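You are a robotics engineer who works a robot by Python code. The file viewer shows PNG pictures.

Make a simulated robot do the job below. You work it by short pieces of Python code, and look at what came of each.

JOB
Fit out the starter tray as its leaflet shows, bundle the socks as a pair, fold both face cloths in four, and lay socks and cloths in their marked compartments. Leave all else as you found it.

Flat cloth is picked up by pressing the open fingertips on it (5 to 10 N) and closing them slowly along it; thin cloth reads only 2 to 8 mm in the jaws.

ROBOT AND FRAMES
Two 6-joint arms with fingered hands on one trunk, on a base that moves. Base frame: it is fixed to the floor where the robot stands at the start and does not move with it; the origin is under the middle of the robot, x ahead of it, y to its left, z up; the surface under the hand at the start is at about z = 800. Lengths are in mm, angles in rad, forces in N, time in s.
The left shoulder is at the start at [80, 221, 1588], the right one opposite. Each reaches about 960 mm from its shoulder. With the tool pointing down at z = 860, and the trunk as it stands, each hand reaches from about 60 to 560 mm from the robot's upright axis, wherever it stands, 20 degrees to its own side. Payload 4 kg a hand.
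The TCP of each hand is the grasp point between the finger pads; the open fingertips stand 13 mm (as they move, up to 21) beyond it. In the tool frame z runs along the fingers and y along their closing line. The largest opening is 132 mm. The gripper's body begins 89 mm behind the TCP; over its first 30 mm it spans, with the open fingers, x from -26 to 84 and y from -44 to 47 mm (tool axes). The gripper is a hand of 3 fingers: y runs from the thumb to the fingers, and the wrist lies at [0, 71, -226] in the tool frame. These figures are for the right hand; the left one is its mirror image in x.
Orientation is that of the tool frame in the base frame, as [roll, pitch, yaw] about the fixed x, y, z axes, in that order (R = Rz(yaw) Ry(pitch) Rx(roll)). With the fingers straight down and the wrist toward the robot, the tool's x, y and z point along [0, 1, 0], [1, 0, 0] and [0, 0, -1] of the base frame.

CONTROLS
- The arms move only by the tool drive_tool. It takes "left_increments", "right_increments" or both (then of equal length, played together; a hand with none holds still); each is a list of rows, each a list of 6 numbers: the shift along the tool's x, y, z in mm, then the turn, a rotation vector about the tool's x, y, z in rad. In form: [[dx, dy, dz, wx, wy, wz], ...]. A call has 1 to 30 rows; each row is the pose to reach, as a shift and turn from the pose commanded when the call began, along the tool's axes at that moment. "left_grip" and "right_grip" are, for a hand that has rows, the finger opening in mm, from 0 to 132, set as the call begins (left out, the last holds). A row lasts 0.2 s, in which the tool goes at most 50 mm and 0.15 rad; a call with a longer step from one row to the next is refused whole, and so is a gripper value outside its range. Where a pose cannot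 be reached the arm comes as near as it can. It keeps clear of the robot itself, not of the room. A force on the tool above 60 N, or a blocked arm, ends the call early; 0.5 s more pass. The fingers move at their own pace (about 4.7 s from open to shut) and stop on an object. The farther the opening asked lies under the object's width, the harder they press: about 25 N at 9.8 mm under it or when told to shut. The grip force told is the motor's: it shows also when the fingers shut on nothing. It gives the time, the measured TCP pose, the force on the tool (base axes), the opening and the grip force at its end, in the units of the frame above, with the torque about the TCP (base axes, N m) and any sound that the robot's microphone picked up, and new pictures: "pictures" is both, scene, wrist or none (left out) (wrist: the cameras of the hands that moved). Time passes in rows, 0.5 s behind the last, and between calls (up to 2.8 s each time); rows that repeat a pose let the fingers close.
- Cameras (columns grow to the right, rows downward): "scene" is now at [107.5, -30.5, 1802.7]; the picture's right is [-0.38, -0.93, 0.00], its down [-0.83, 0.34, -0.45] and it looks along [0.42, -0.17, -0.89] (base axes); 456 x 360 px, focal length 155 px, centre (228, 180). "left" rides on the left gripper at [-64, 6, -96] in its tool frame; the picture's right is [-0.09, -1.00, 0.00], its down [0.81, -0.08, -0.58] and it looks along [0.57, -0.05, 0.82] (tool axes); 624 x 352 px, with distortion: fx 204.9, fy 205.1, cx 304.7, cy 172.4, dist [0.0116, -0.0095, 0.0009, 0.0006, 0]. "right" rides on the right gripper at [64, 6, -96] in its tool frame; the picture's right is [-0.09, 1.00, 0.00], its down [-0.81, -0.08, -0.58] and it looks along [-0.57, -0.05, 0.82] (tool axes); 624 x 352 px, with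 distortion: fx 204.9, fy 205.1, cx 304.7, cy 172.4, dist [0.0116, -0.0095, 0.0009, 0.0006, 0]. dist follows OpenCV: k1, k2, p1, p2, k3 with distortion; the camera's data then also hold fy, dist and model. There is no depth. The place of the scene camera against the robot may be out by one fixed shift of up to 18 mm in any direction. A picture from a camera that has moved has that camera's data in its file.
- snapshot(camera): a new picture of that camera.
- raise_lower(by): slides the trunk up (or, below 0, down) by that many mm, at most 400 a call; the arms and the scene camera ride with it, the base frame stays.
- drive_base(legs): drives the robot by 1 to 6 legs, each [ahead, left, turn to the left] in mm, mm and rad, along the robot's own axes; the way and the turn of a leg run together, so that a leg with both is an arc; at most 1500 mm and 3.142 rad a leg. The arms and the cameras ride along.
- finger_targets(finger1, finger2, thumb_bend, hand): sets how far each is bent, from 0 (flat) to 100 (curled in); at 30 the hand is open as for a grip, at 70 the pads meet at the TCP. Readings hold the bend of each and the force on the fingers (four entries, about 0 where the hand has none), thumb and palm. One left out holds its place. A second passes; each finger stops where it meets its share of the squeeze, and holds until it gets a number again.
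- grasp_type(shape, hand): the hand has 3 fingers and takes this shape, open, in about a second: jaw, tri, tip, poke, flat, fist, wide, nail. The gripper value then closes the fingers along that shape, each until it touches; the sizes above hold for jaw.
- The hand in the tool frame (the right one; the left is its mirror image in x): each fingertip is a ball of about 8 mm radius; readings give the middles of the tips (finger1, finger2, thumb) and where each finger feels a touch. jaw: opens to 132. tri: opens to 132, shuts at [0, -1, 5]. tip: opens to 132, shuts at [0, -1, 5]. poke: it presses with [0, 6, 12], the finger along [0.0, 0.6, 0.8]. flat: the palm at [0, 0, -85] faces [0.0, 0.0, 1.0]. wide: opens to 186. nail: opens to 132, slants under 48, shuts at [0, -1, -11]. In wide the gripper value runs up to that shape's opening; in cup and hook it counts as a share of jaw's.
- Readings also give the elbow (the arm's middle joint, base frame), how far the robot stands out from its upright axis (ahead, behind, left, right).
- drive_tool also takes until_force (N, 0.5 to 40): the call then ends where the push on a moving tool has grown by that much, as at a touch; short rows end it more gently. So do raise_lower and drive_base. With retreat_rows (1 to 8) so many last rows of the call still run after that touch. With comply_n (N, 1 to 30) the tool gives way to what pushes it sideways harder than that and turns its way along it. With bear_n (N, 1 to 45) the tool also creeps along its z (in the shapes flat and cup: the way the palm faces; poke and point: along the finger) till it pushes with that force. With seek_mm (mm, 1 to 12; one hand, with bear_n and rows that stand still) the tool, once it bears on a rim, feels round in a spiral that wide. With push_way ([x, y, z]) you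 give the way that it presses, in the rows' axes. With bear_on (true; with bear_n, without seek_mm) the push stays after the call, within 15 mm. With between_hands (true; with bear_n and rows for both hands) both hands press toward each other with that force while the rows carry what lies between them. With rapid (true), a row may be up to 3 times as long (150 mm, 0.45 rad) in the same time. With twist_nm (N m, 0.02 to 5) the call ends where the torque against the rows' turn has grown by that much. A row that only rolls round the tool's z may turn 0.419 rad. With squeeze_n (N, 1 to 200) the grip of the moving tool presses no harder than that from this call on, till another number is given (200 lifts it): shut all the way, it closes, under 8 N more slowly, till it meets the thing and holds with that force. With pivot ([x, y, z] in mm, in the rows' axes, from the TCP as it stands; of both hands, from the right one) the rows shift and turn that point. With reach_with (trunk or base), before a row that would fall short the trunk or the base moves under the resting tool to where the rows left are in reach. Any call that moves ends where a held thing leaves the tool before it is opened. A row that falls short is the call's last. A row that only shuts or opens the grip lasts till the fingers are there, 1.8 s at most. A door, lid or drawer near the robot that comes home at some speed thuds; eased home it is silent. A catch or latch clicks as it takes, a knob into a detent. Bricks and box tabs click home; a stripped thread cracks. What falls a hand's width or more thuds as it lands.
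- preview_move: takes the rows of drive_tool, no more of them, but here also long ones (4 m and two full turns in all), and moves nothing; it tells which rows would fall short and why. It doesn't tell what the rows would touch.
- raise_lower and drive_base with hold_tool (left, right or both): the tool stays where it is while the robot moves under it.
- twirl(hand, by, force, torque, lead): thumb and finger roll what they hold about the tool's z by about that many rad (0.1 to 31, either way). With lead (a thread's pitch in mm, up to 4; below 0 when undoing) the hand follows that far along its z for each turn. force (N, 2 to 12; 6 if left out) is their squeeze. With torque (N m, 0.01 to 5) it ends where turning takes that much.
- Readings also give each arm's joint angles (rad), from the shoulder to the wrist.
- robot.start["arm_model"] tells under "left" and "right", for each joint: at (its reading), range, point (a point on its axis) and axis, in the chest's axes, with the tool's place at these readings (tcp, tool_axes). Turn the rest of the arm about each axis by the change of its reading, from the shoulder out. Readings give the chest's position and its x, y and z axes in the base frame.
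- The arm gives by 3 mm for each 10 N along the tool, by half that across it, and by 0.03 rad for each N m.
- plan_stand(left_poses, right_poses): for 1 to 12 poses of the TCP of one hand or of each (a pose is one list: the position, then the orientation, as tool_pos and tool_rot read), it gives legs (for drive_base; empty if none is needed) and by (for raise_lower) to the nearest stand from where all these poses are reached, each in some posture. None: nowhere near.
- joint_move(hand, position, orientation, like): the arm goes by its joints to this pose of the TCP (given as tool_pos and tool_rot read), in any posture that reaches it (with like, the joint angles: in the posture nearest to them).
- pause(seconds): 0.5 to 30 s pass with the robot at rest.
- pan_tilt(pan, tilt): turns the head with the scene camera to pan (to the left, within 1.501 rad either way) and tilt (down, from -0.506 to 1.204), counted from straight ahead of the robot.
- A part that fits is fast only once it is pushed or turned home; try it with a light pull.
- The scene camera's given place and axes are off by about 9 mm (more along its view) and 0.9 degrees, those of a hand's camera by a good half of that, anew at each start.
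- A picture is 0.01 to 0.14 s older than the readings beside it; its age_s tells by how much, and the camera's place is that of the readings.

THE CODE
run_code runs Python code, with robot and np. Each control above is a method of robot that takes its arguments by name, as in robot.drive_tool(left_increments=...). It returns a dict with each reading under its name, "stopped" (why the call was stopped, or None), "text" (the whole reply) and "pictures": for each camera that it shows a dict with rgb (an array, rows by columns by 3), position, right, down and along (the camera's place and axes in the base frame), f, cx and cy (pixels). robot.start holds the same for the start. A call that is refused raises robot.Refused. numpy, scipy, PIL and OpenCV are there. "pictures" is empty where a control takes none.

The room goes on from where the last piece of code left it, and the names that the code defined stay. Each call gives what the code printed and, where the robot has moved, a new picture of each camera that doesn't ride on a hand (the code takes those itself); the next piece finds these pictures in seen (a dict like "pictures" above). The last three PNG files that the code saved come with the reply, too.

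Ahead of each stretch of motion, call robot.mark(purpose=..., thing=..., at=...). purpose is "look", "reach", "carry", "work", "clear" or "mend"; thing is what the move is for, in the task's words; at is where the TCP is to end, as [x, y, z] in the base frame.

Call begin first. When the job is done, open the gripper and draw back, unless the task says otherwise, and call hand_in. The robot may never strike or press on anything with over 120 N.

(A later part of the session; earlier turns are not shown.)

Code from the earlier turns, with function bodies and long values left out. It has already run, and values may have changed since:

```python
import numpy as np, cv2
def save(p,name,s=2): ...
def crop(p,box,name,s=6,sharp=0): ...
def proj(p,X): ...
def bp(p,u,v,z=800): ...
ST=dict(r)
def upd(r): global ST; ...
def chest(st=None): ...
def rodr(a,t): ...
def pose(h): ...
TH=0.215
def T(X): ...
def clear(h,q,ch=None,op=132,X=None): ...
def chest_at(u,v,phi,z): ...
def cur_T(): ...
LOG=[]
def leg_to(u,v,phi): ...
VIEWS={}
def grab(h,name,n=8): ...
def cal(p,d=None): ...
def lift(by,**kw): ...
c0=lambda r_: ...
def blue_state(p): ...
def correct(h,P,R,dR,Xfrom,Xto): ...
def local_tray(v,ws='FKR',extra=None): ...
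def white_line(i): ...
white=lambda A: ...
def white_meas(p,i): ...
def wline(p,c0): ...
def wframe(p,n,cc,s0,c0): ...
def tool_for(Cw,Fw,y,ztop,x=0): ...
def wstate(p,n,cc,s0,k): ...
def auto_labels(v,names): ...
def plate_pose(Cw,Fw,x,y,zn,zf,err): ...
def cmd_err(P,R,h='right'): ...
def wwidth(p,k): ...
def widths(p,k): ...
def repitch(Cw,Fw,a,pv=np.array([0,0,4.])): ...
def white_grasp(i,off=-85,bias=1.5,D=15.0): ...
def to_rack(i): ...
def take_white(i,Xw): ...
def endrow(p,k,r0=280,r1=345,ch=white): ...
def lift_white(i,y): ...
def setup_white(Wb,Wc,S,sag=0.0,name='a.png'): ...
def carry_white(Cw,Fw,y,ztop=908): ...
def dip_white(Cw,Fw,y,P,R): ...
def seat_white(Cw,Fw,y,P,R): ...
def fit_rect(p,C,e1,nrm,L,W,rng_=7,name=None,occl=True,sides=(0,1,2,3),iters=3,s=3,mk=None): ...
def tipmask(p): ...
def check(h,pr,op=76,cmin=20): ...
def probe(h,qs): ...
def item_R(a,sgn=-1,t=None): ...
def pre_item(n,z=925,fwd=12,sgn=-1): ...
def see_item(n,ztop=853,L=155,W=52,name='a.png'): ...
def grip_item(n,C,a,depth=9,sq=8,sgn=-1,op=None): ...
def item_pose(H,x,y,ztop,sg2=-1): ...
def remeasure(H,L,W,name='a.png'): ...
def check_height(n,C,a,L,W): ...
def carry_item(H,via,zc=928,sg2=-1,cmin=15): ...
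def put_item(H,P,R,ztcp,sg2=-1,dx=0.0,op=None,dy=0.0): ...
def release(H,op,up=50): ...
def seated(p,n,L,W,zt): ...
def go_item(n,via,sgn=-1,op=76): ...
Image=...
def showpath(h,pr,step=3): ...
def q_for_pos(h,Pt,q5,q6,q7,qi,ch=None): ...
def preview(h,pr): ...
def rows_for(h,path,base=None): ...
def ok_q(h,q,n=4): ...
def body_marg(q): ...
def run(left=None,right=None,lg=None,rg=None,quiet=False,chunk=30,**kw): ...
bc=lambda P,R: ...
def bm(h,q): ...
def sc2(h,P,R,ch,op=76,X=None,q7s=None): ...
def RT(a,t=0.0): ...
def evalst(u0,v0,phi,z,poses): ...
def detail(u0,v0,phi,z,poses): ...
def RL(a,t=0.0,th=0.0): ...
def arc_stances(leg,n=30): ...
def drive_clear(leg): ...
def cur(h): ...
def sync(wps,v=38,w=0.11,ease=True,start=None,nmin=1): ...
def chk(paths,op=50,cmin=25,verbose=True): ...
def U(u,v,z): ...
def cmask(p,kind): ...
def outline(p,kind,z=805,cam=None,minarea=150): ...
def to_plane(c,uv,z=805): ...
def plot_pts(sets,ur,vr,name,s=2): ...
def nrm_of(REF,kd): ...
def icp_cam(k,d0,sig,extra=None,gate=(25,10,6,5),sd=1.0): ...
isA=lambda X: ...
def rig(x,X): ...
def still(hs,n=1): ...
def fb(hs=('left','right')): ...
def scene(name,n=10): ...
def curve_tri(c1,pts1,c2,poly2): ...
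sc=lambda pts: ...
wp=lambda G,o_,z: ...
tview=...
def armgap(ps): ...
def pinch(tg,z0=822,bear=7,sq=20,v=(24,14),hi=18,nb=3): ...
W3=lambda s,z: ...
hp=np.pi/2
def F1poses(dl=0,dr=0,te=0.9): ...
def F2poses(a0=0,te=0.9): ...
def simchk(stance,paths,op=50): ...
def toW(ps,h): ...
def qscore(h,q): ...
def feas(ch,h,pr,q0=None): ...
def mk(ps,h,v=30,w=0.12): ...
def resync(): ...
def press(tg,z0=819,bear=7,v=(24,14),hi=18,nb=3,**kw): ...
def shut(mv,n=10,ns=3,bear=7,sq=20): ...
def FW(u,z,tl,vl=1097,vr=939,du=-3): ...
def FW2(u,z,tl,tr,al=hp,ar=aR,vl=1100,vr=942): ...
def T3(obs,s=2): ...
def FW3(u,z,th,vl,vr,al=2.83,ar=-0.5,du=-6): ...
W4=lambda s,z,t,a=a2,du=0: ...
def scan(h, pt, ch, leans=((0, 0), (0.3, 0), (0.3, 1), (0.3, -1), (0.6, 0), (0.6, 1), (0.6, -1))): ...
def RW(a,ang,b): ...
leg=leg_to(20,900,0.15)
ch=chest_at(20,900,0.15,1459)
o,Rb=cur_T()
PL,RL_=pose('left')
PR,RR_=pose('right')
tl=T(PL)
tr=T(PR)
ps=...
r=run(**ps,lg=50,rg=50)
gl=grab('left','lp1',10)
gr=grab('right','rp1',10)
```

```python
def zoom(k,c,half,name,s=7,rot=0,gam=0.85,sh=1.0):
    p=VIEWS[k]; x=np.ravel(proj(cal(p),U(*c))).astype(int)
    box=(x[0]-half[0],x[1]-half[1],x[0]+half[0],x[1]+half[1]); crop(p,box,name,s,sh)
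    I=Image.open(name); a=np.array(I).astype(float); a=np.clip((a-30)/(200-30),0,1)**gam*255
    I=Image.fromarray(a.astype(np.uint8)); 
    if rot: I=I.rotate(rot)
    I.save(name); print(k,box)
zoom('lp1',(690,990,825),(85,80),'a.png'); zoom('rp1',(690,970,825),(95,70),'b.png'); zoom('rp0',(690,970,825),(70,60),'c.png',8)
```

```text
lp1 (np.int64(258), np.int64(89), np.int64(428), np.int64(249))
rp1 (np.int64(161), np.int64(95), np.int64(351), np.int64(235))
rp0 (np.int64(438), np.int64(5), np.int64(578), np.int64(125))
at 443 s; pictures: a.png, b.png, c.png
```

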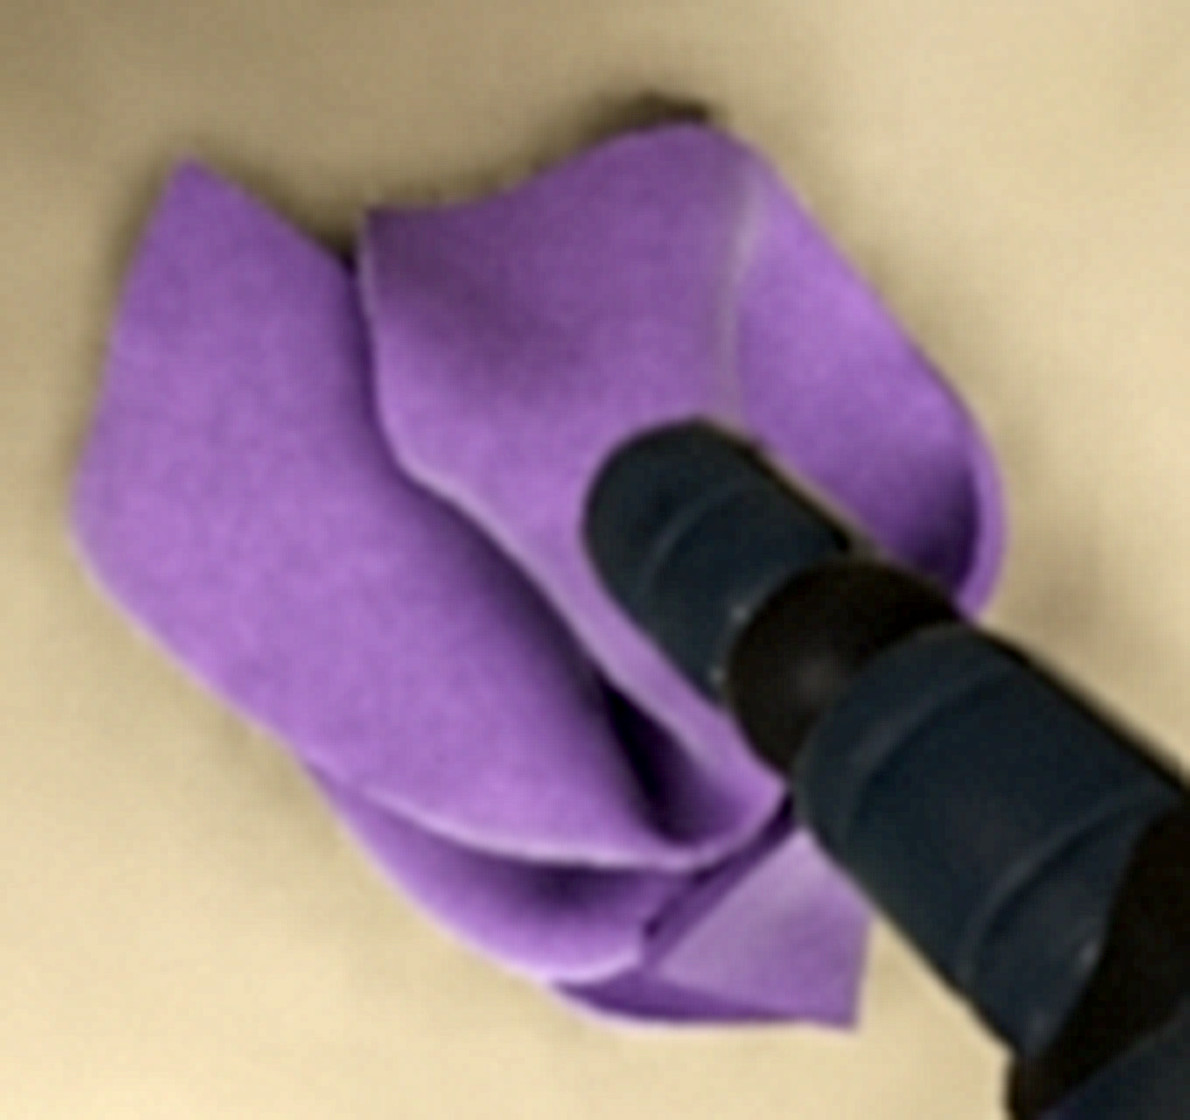

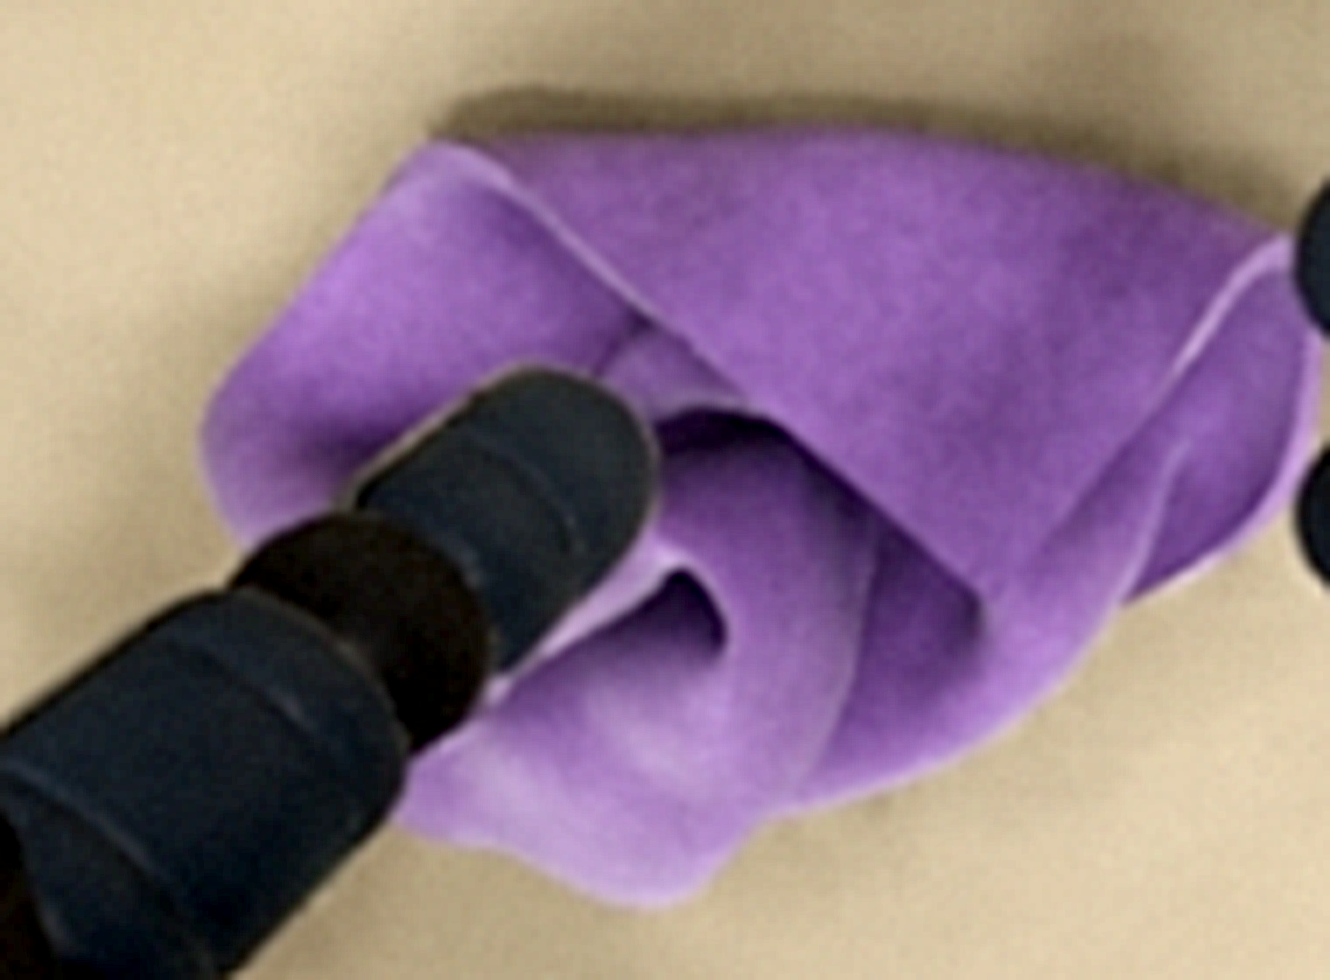

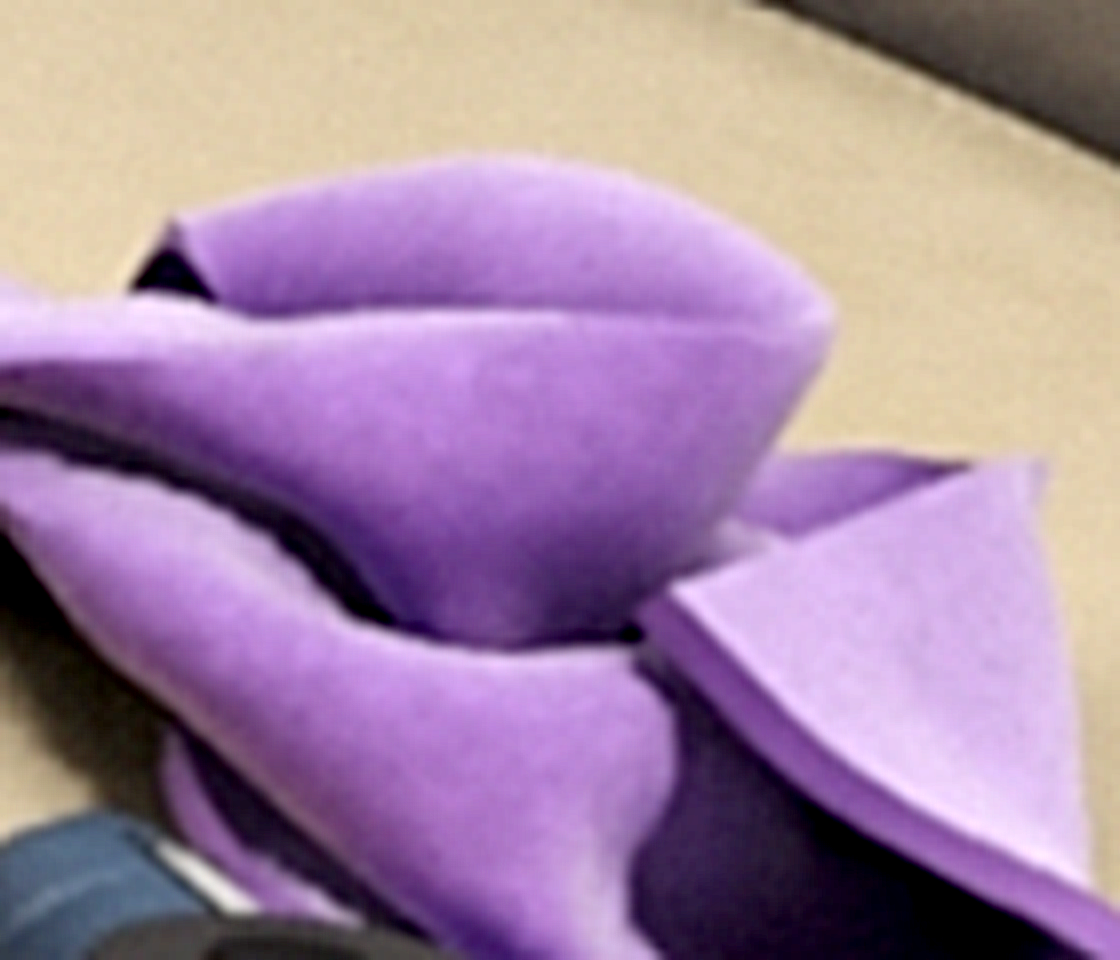

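```python
def zp(k,x,y):
    o={'lp1':(258,89,7),'rp1':(161,95,7),'rp0':(438,5,8)}[k]; return (k,2*(o[0]+x/o[2]),2*(o[1]+y/o[2]))
print('C',T3([zp('lp1',650,970),zp('rp1',985,600),zp('rp0',672,585)]))
print('H',T3([zp('lp1',857,1025),zp('rp1',1290,240)]))
print('G',T3([zp('rp1',445,145),zp('rp0',1045,462)]))
def rayz(k,x,y,zs=(808,820,835,850)):
    _,px,py=zp(k,x,y); c=cal(VIEWS[k]); return [np.round(T(bp(c,px/2-0.5,py/2-0.5,z))[:2]).tolist() for z in zs]
for n_,a in dict(A=(190,158),Bc=(366,208),E=(400,460),F=(680,122),Ab=(75,520)).items(): print(n_,rayz('lp1',*a))
print('tip rp0',rayz('rp0',178,222,(820,835,850,865)))
p=VIEWS['sp0']; x=np.ravel(proj(cal(p),U(690,980,825))).astype(int)
crop(p,(x[0]-22,x[1]-16,x[0]+23,x[1]+16),'a.png',20,0.8)
save(VIEWS['rp0'],'b.png',2)
```

```text
C (array([647.5, 929.8, 847.4]), [[-0.6, -1.7], [1.9, 0.4], [2.3, -1.8]])
H (array([660.8, 864.3, 833.1]), [[-0.1, 0.1], [-0.1, -0.2]])
G (array([750.8, 949.5, 826.2]), [[1.2, -1.5], [-0.9, -1.6]])
A [[686.0, 1086.0], [688.0, 1088.0], [690.0, 1090.0], [693.0, 1093.0]]
Bc [[701.0, 1060.0], [702.0, 1064.0], [703.0, 1068.0], [705.0, 1072.0]]
E [[675.0, 1023.0], [678.0, 1028.0], [680.0, 1035.0], [683.0, 1042.0]]
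F [[747.0, 1034.0], [745.0, 1039.0], [743.0, 1045.0], [742.0, 1051.0]]
Ab [[627.0, 1056.0], [632.0, 1060.0], [638.0, 1064.0], [644.0, 1069.0]]
tip rp0 [[705.0, 1063.0], [677.0, 1040.0], [649.0, 1017.0], [621.0, 994.0]]
at 443 s; pictures: a.png, b.png
```

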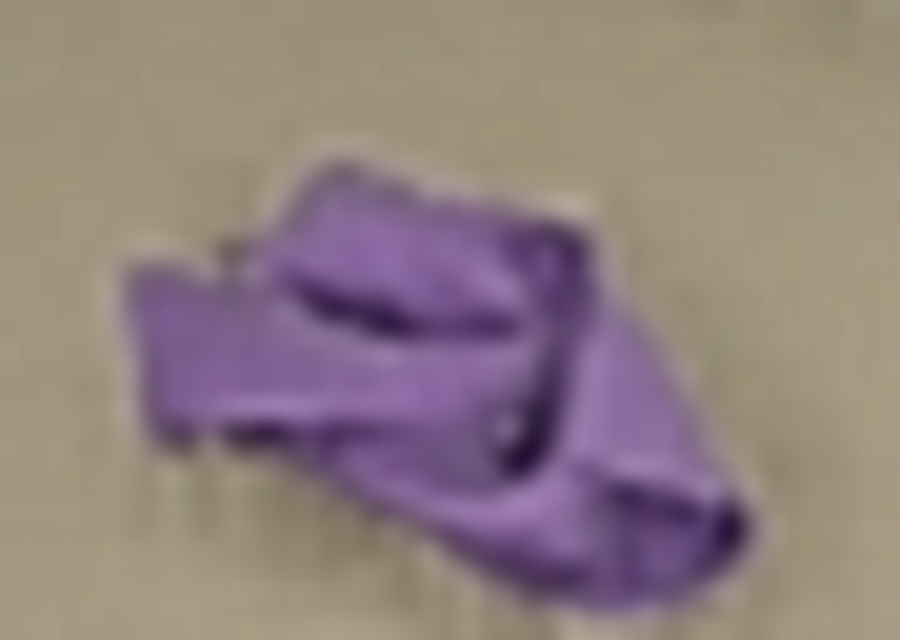

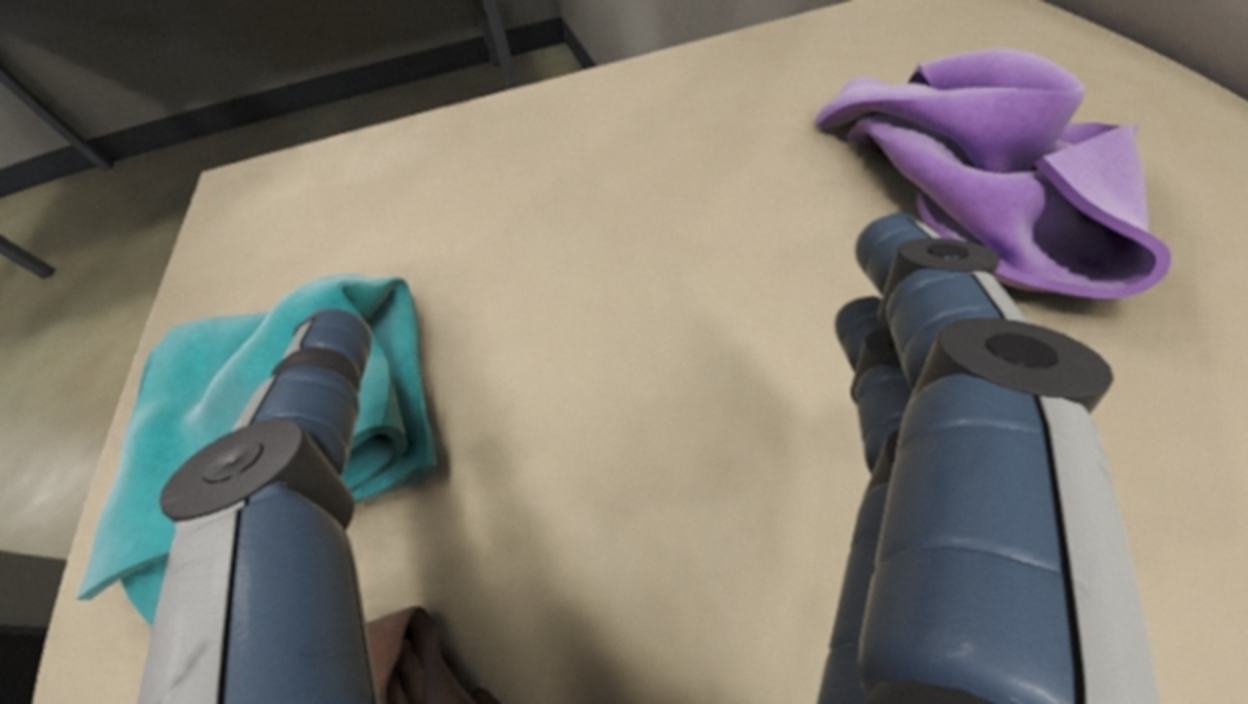

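```python
ch=chest()
def sq(h,P,R_,ch=None):
    ch=chest() if ch is None else ch
    s,q=sc2(h,U(*P),R_,ch); return (round(s,1),q.round(2).tolist()) if q is not None else None
for a,l in [(-0.2,0.75),(0,0.75),(0.1,0.9),(-0.3,0.9)]: print('R grip',a,l,sq('right',(670,908,840),RW(a,l,a)))
for a,l in [(-2.75,0.75)]: print('R grip',a,l,sq('right',(670,908,840),RW(a,l,a+np.pi)))
for a,l,f in [(1.57,0.5,0),(1.57,0.5,0.2),(1.8,0.5,0),(1.8,0.5,0.2),(2.0,0.5,0.1),(1.57,0.3,0.3),(1.3,0.4,0.35)]:
    R_=rodr(U(0,1,0)-U(0,0,0),-f)@RW(a,l,a-np.pi); print('L grip',a,l,f,sq('left',(714,1048,825),R_), sq('left',(714,1048,825),R_,chest_at(21.2,905.9,0.148,1400)))
def RH(a,inw,f): # closing heading a, lean inward about u (pos -> toward +v), then forward lean f
    return rodr(U(0,1,0)-U(0,0,0),-f)@RW(a,inw,hp)
for P in [(690,1080),(550,1085),(390,1080),(470,960),(510,920),(420,835)]:
    for a in (0,np.pi-0.25):
        print(P,round(a,1),'L',[ (sq('left',(P[0],1115,P[1]),RH(a,-0.5,f)) or (-9,))[0] for f in(0,0.3,0.6,0.9)],'R',[ (sq('right',(P[0],885,P[1]),RH(-a,0.5,f)) or (-9,))[0] for f in(0,0.3,0.6,0.9)])
```

```text
R grip -0.2 0.75 (np.float64(2.7), [-0.34, 0.33, 0.0, 1.17, -0.03, -1.46, 0.69])
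R grip 0 0.75 (np.float64(2.9), [-0.3, 0.3, 0.0, 1.22, -0.02, -1.47, 0.45])
R grip 0.1 0.9 (np.float64(3.1), [-0.31, 0.21, 0.0, 1.29, -0.07, -1.31, 0.37])
R grip -0.3 0.9 (np.float64(2.7), [-0.4, 0.3, 0.0, 1.16, -0.15, -1.33, 0.88])
R grip -2.75 0.75 (np.float64(-0.8), [-0.22, 0.04, 0.0, 1.26, 2.98, -0.15, 0.16])
L grip 1.57 0.5 0 None None
L grip 1.57 0.5 0.2 None None
L grip 1.8 0.5 0 None None
L grip 1.8 0.5 0.2 None (np.float64(0.5), [-0.02, 0.75, 0.0, 0.39, 1.34, -1.29, 1.0])
L grip 2.0 0.5 0.1 None (np.float64(1.3), [-0.03, 0.61, 0.0, 0.67, 1.33, -1.16, 1.3])
L grip 1.57 0.3 0.3 None (np.float64(1.1), [-0.07, 0.7, 0.0, 0.6, 1.06, -1.34, 1.04])
L grip 1.3 0.4 0.35 None None
(690, 1080) 0 L [-9, -9, np.float64(-1.4), np.float64(0.5)] R [-9, -9, np.float64(-1.2), np.float64(0.9)]
(690, 1080) 2.9 L [np.float64(0.4), np.float64(2.0), np.float64(4.2), np.float64(4.1)] R [np.float64(-0.1), np.float64(-0.9), np.float64(1.4), np.float64(4.7)]
(550, 1085) 0 L [-9, -9, -9, np.float64(-0.9)] R [-9, -9, np.float64(-2.3), np.float64(0.2)]
(550, 1085) 2.9 L [np.float64(-0.4), np.float64(1.4), np.float64(4.3), np.float64(5.0)] R [np.float64(0.8), np.float64(-0.6), np.float64(0.3), np.float64(3.5)]
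(390, 1080) 0 L [-9, -9, -9, np.float64(-1.4)] R [-9, -9, np.float64(-1.8), np.float64(-0.5)]
(390, 1080) 2.9 L [np.float64(-0.0), np.float64(0.9), np.float64(-1.2), np.float64(-2.4)] R [np.float64(-0.1), np.float64(-0.4), np.float64(0.2), np.float64(0.3)]
(470, 960) 0 L [-9, -9, np.float64(-1.1), np.float64(1.7)] R [-9, np.float64(-1.7), np.float64(0.6), np.float64(3.8)]
(470, 960) 2.9 L [np.float64(1.7), np.float64(4.2), np.float64(1.2), np.float64(0.3)] R [np.float64(-0.2), np.float64(-0.5), np.float64(3.9), np.float64(0.6)]
(510, 920) 0 L [-9, np.float64(-2.1), np.float64(-0.0), np.float64(2.6)] R [np.float64(-2.5), np.float64(-0.9), np.float64(1.4), np.float64(4.4)]
(510, 920) 2.9 L [np.float64(2.3), np.float64(4.5), np.float64(4.1), np.float64(2.6)] R [np.float64(-0.9), np.float64(0.7), np.float64(4.9), np.float64(1.5)]
(420, 835) 0 L [np.float64(-2.4), np.float64(-0.7), np.float64(1.7), np.float64(3.0)] R [np.float64(-0.9), np.float64(1.1), np.float64(3.8), np.float64(4.7)]
(420, 835) 2.9 L [np.float64(4.3), np.float64(1.1), np.float64(0.4), np.float64(0.6)] R [np.float64(-0.6), np.float64(2.9), np.float64(-0.5), np.float64(-1.2)]
at 443 s; pictures: none, as the robot has not moved
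```

```python
st0=(21.2,905.9,0.148)
def FW(f,R_): return rodr(U(0,1,0)-U(0,0,0),-f)@R_
c14=chest_at(*st0,1390)
for a,l,f in [(1.57,0.35,0.25),(1.7,0.4,0.2),(1.7,0.3,0.2),(1.45,0.3,0.3),(1.8,0.45,0.15)]:
    R_=FW(f,RW(a,l,a-np.pi)); print(a,l,f,sq('left',(716,1045,826),R_,c14),sq('left',(716,1060,862),R_,c14))
print(sq('right',(669,914,845),RW(0,0.8,0),c14),sq('right',(635,914,878),RW(0,0.8,0),c14))
c15=chest_at(*st0,1580)
for P in [(690,1080),(550,1085),(390,1080),(470,960),(510,920),(420,835)]:
    print(P,'L',[ float((sq('left',(P[0],1115,P[1]),RH(0.2,-0.4,f),c15) or (-9,))[0]) for f in(0.5,0.7,0.9,1.1)],'R',[ float((sq('right',(P[0],885,P[1]),RH(-0.1,0.5,f),c15) or (-9,))[0]) for f in(0.5,0.7,0.9,1.1)])
# what was used for the teal fold
for r_ in LOG[-22:]:
    try:
        print(round(r_['time']),round(r_['chest position'][2]),[ (np.round(T(r_[h+'_tool_pos'])).tolist(),np.round(r_[h+'_joint angles'][4:],1).tolist(),round(r_[h+'_grip_width'])) for h in('left','right')])
    except Exception as e: print(e)
```

```text
1.57 0.35 0.25 (np.float64(0.7), [-0.06, 0.78, 0.0, 0.47, 1.1, -1.37, 1.03]) (np.float64(1.5), [-0.04, 0.7, 0.0, 0.72, 1.07, -1.48, 1.17])
1.7 0.4 0.2 (np.float64(0.8), [-0.05, 0.75, 0.0, 0.51, 1.18, -1.33, 1.11]) (np.float64(1.5), [-0.02, 0.68, 0.0, 0.74, 1.15, -1.42, 1.26])
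1.7 0.3 0.2 (np.float64(1.3), [-0.08, 0.69, 0.0, 0.65, 1.07, -1.3, 1.23]) (np.float64(1.8), [-0.05, 0.65, 0.0, 0.84, 1.04, -1.39, 1.35])
1.45 0.3 0.3 (np.float64(0.8), [-0.08, 0.78, 0.0, 0.5, 1.01, -1.41, 0.97]) (np.float64(1.5), [-0.06, 0.71, 0.0, 0.74, 0.99, -1.52, 1.1])
1.8 0.45 0.15 (np.float64(0.9), [-0.04, 0.72, 0.0, 0.52, 1.25, -1.29, 1.17]) (np.float64(1.6), [-0.01, 0.66, 0.0, 0.76, 1.21, -1.37, 1.33])
(np.float64(3.1), [-0.32, 0.25, 0.0, 1.47, -0.04, -1.64, 0.46]) (np.float64(2.1), [-0.35, 0.18, 0.0, 1.67, -0.05, -1.76, 0.49])
(690, 1080) L [0.4, 1.5, 2.9, 3.5] R [0.5, 1.8, 3.4, 4.1]
(550, 1085) L [-1.4, 0.0, 1.8, 3.7] R [-0.4, 1.2, 3.2, 5.2]
(390, 1080) L [-2.0, -0.3, 1.3, -1.7] R [0.5, 2.5, 2.7, 2.1]
(470, 960) L [0.8, 2.5, 4.3, 4.2] R [2.4, 4.3, 4.6, 4.5]
(510, 920) L [2.0, 3.5, 3.6, 3.5] R [3.2, 3.9, 3.9, 3.8]
(420, 835) L [3.0, 3.1, 3.1, 2.9] R [3.3, 3.4, 3.4, 3.1]
368 1458 [([338.0, 1100.0, 904.0], [1.2, -1.0, 0.5], 0), ([337.0, 942.0, 904.0], [1.1, -0.8, 0.6], 0)]
370 1458 [([297.0, 1100.0, 844.0], [1.5, -1.0, -0.0], 0), ([294.0, 942.0, 843.0], [1.6, -0.7, -0.0], 0)]
372 1458 [([264.0, 1100.0, 837.0], [1.7, -1.2, -0.6], 0), ([263.0, 942.0, 836.0], [2.2, -0.9, -0.8], 0)]
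373 1458 [([267.0, 1109.0, 836.0], [1.7, -1.3, -0.6], 0), ([266.0, 934.0, 837.0], [2.1, -0.9, -0.7], 0)]
376 1458 [([265.0, 1109.0, 836.0], [1.7, -1.3, -0.6], 35), ([267.0, 935.0, 837.0], [2.1, -0.9, -0.7], 36)]
380 1458 [([302.0, 1115.0, 883.0], [0.5, -1.2, 2.4], 44), ([299.0, 929.0, 882.0], [0.4, -1.9, 1.3], 45)]
382 1458 [([294.0, 1108.0, 837.0], [0.4, -1.0, 2.7], 44), ([298.0, 966.0, 838.0], [0.6, -1.7, 1.2], 45)]
385 1458 [([282.0, 1101.0, 836.0], [0.4, -1.0, 2.7], 0), ([281.0, 953.0, 836.0], [0.6, -1.7, 1.2], 0)]
389 1458 [([256.0, 1125.0, 838.0], [1.6, -0.9, 1.4], 0), ([251.0, 953.0, 843.0], [-0.1, -1.4, 1.5], 0)]
390 1458 [([252.0, 1122.0, 833.0], [1.7, -0.9, 1.4], 0), ([238.0, 956.0, 835.0], [-0.2, -1.4, 1.6], 0)]
392 1458 [([221.0, 1122.0, 860.0], [1.1, -0.9, 1.9], 24), ([208.0, 955.0, 863.0], [-0.1, -1.5, 1.7], 25)]
397 1458 [([201.0, 1346.0, 900.0], [0.7, -1.7, 1.6], 24), ([270.0, 1100.0, 874.0], [0.6, -1.8, 1.1], 25)]
401 1458 [([201.0, 1346.0, 900.0], [0.7, -1.7, 1.6], 24), ([272.0, 1124.0, 838.0], [0.6, -1.9, 1.1], 131)]
402 1458 [([201.0, 1346.0, 900.0], [0.7, -1.7, 1.6], 24), ([273.0, 1124.0, 817.0], [0.6, -1.8, 1.0], 131)]
403 1458 [([201.0, 1346.0, 900.0], [0.7, -1.7, 1.6], 24), ([274.0, 1124.0, 813.0], [0.6, -1.8, 1.0], 131)]
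411 1458 [([201.0, 1345.0, 900.0], [0.7, -1.7, 1.6], 24), ([273.0, 1124.0, 814.0], [0.6, -1.8, 1.0], 18)]
416 1458 [([201.0, 1345.0, 900.0], [0.7, -1.7, 1.6], 24), ([265.0, 1006.0, 884.0], [1.1, -1.9, 0.0], 18)]
417 1458 [([201.0, 1345.0, 900.0], [0.7, -1.7, 1.6], 24), ([265.0, 986.0, 851.0], [1.2, -1.8, -0.4], 18)]
431 1458 [([201.0, 1345.0, 900.0], [0.7, -1.7, 1.6], 24), ([265.0, 970.0, 847.0], [1.2, -1.9, -0.4], 18)]
434 1458 [([201.0, 1345.0, 900.0], [0.7, -1.7, 1.6], 24), ([265.0, 952.0, 847.0], [1.2, -1.9, -0.4], 119)]
436 1458 [([201.0, 1345.0, 900.0], [0.7, -1.7, 1.6], 24), ([290.0, 940.0, 887.0], [1.1, -2.0, -0.1], 132)]
443 1458 [([691.0, 1085.0, 934.0], [0.6, -1.1, 2.2], 50), ([691.0, 880.0, 935.0], [0.4, -1.1, 2.4], 50)]
at 443 s; pictures: none, as the robot has not moved
```

```python
RLg=FW(0.2,RW(1.7,0.35,1.7-np.pi)); RRg=RW(0.0,0.8,0.0)
ps=sync({'left':[(U(706,1076,938),FW(0.2,RW(2.0,0.2,2.0-np.pi))),(U(712,1068,938),RLg)],
         'right':[(U(660,890,945),RW(-1.1,0.45,0)),(U(632,912,952),RRg)]},v=30,w=0.135)
ok=chk(ps,op=45); print(np.round(armgap(ps)))
assert ok
robot.mark(purpose='reach',thing='purple face cloth corners',at=list(U(632,912,882)))
r=run(**ps,lg=42,rg=38)
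grab('left','lp2',8); grab('right','rp2',8)
save(VIEWS['lp2'],'a.png',2); save(VIEWS['rp2'],'b.png',2)
```

```text
left 18 rows {'clear': 702.08, 'marg': 0.57, 'jump': 0.06} end q [-0.02  0.65  0.    0.85  1.09 -1.44  1.33]
   body 1.29 q6min -1.44 q4min 0.85
right 18 rows {'clear': 390.53, 'marg': 0.23, 'jump': 0.13} end q [-0.36  0.18  0.    1.68 -0.05 -1.78  0.5 ]
   body 1.03 q6min -1.78 q4min 1.46
[104. 100.  98.  98. 100. 104. 109. 112. 107.  99.  94.  91.  88.  89.  93.  99. 105. 102.]
t=447.3 stopped=None chest z=1458
 left pos [ 468.1 1196.1  936.5] rpy [-2.766  0.197 -2.799] F [-0.3  0.3 -0.3] M [-0.09 -0.06  0.01] w 41.3 gf 0.0 q [-0.01  0.64  0.    0.87  1.09 -1.45  1.33]
 right pos [ 423.1 1025.5  951.5] rpy [ 2.346 -0.001  1.788] F [ 1.7 -1.7  0.4] M [0.28 0.25 0.13] w 37.4 gf 0.1 q [-0.36  0.18  0.    1.7  -0.05 -1.78  0.5 ]
 >> left joints allow a turn about the tool's z of: [0.873, -1.396] | right joints allow a turn about the tool's z of: [2.269, -3.491]
at 447 s; pictures: scene, a.png, b.png
```

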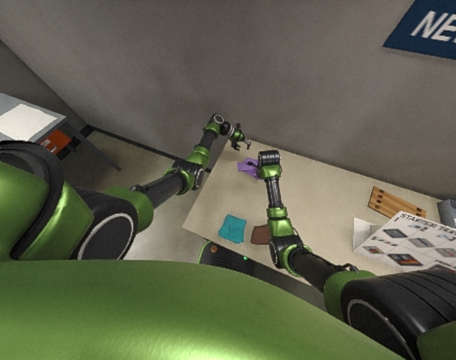

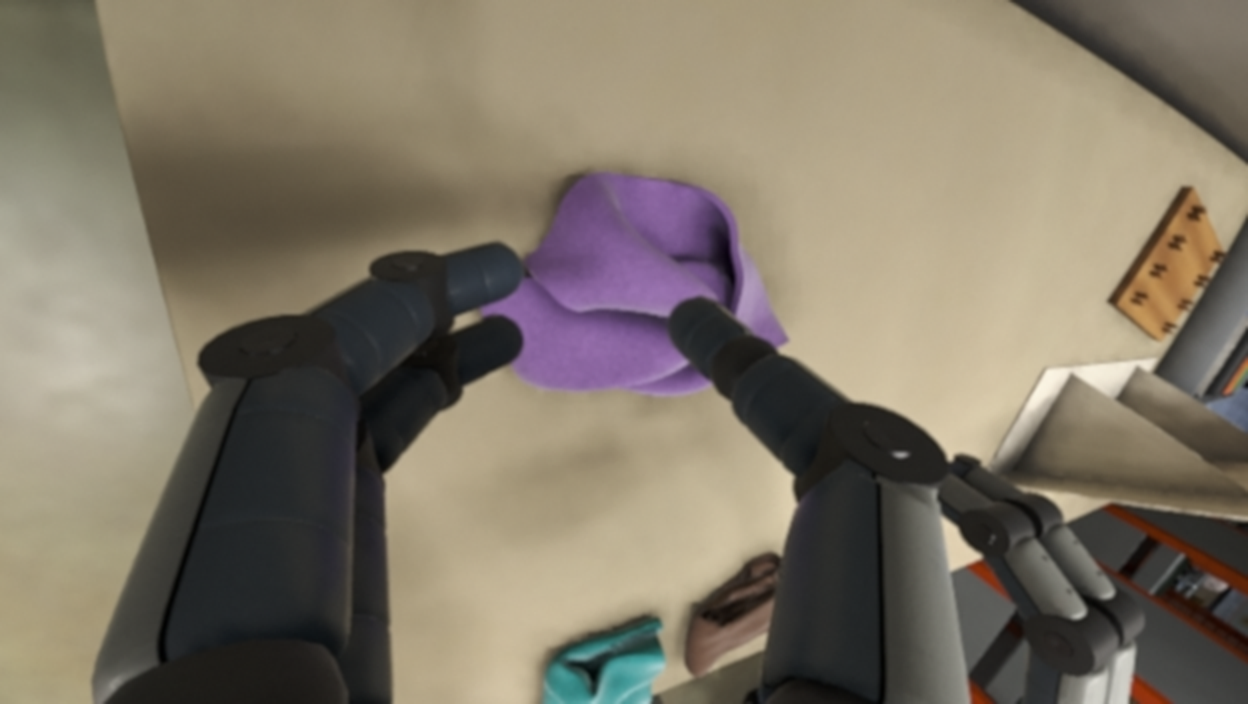

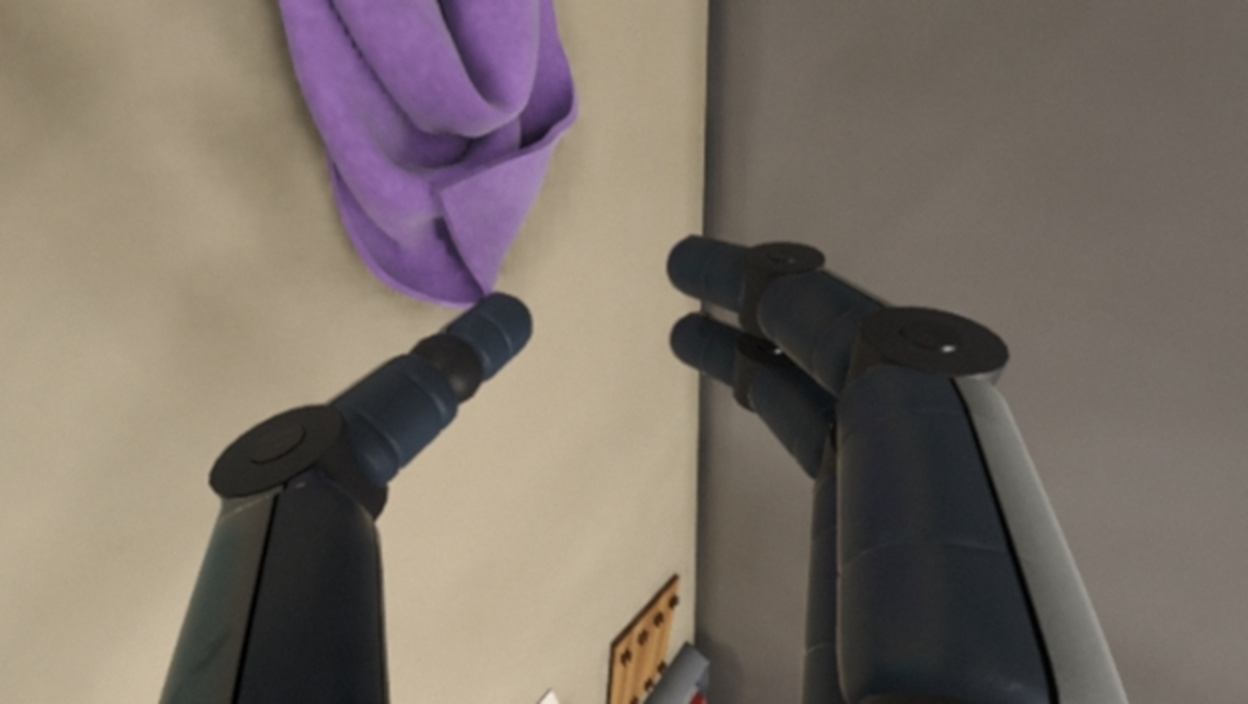

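```python
r=lift(-66); fb(('left','right'))
grab('left','lp3',10); grab('right','rp3',10)
zoom('lp3',(705,1020,835),(110,95),'a.png',6); 
save(VIEWS['rp3'],'b.png',2)
zoom('lp2',(700,1000,835),(90,65),'c.png',7)
```

```text
left T [ 712.6 1068.6  871.4] w 41.3 gf 0.1 F [-0.6, 0.4, 0.1] ff [0.0, 0.1, 0.0, 0.0, 0.0, 0.0] tips [[-12.2, 28.9, 5.3], [12.4, 29.3, 5.1], [-0.1, -30.3, 4.0]]
  right T [632.9 912.1 885.8] w 37.4 gf 0.0 F [1.9, -1.1, 0.2] ff [0.0, 0.0, 0.0, 0.1, 0.1, 0.0] tips [[12.3, 26.4, 4.9], [-12.3, 26.7, 5.4], [0.2, -27.8, 3.7]]
lp3 (np.int64(224), np.int64(58), np.int64(444), np.int64(248))
lp2 (np.int64(230), np.int64(73), np.int64(410), np.int64(203))
at 449 s; pictures: scene, a.png, b.png, c.png
```

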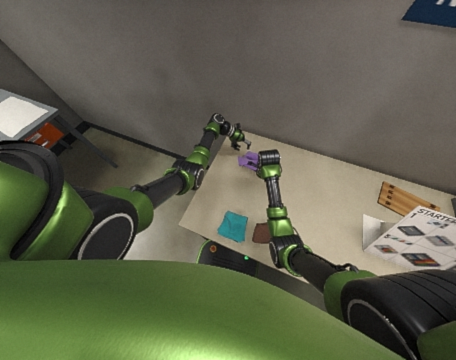

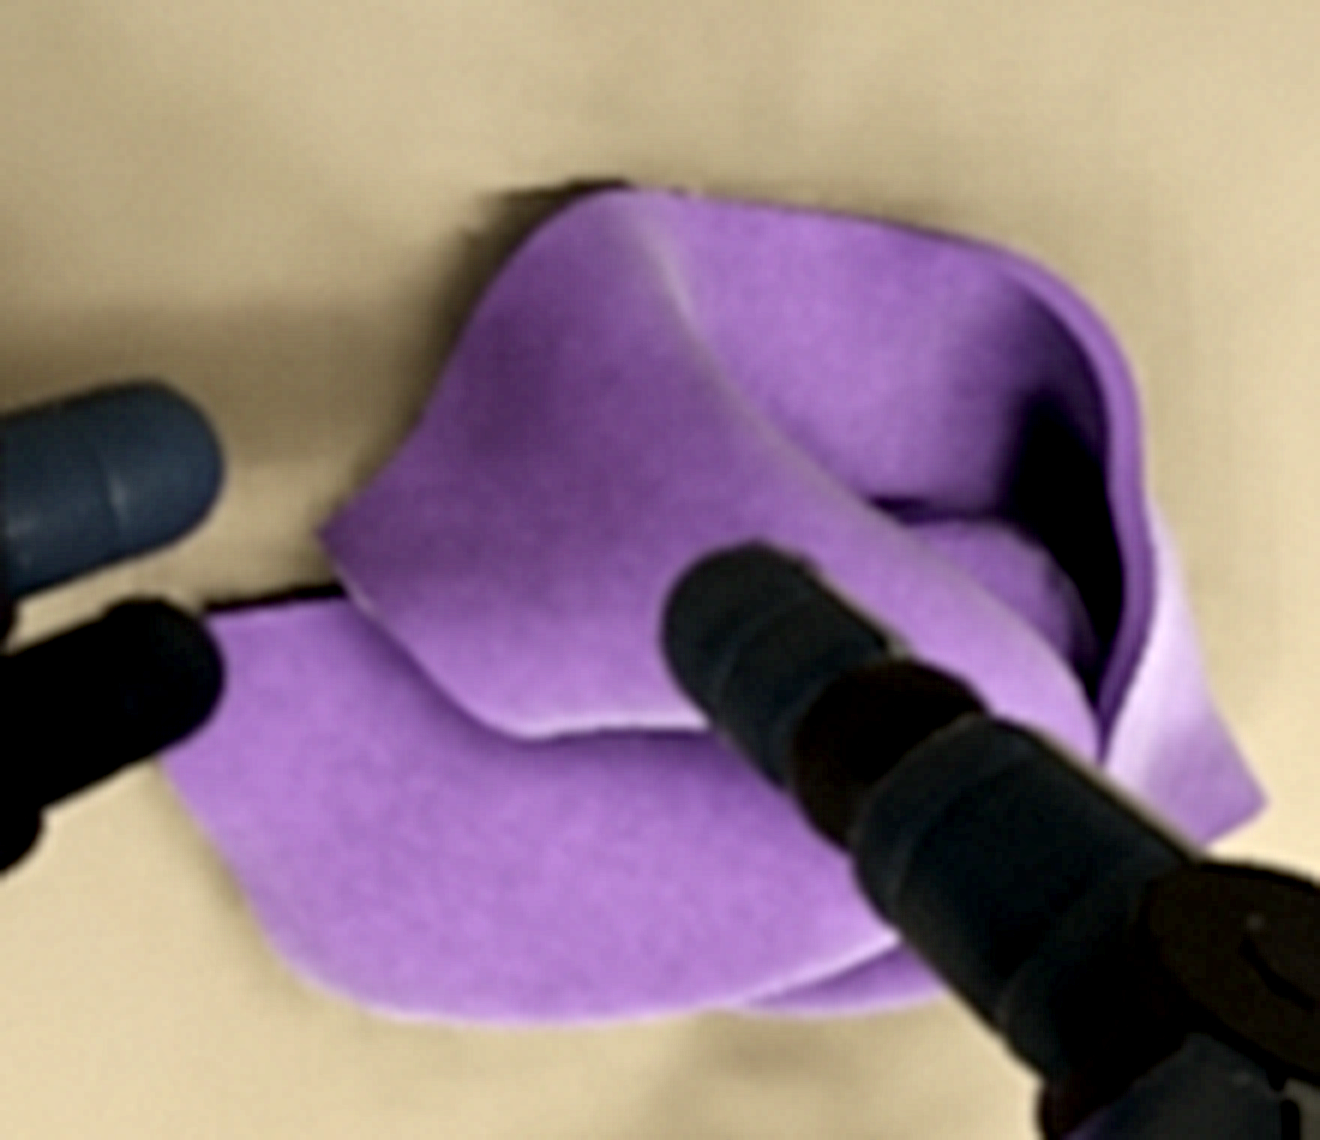

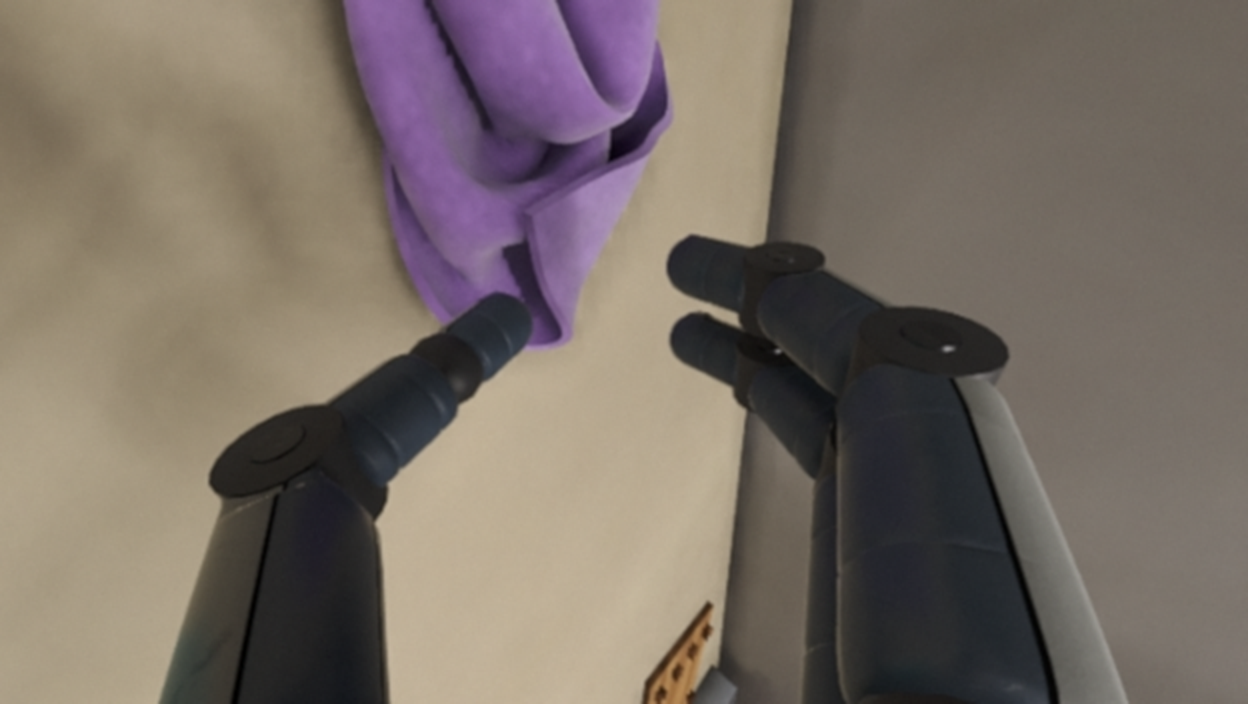

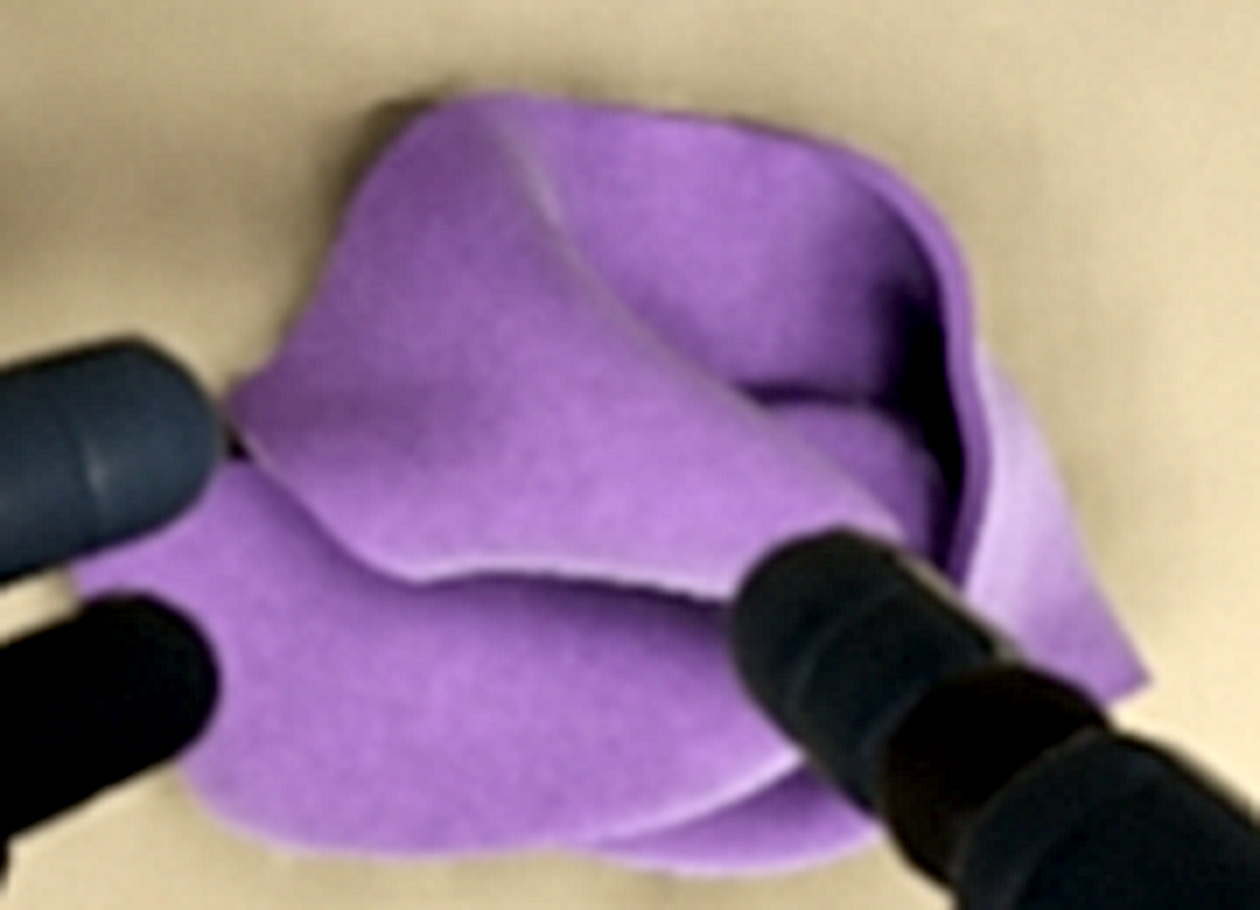

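```python
def zb(k,box,name,s=7,gam=0.6,sh=1.0,lo=0,hi=200):
    p=VIEWS[k]; crop(p,box,name,s,sh); a=np.array(Image.open(name)).astype(float); a=np.clip((a-lo)/(hi-lo),0,1)**gam*255
    Image.fromarray(a.astype(np.uint8)).save(name)
grab('right','rp3',30); grab('left','lp3',30)
zb('rp3',(165,0,345,180),'a.png',7,gam=0.9)
zb('rp0',(400,15,595,160),'b.png',7,gam=0.6)
zb('lp3',(250,70,440,200),'c.png',7,gam=0.45)
```

```text
at 449 s; pictures: a.png, b.png, c.png
```

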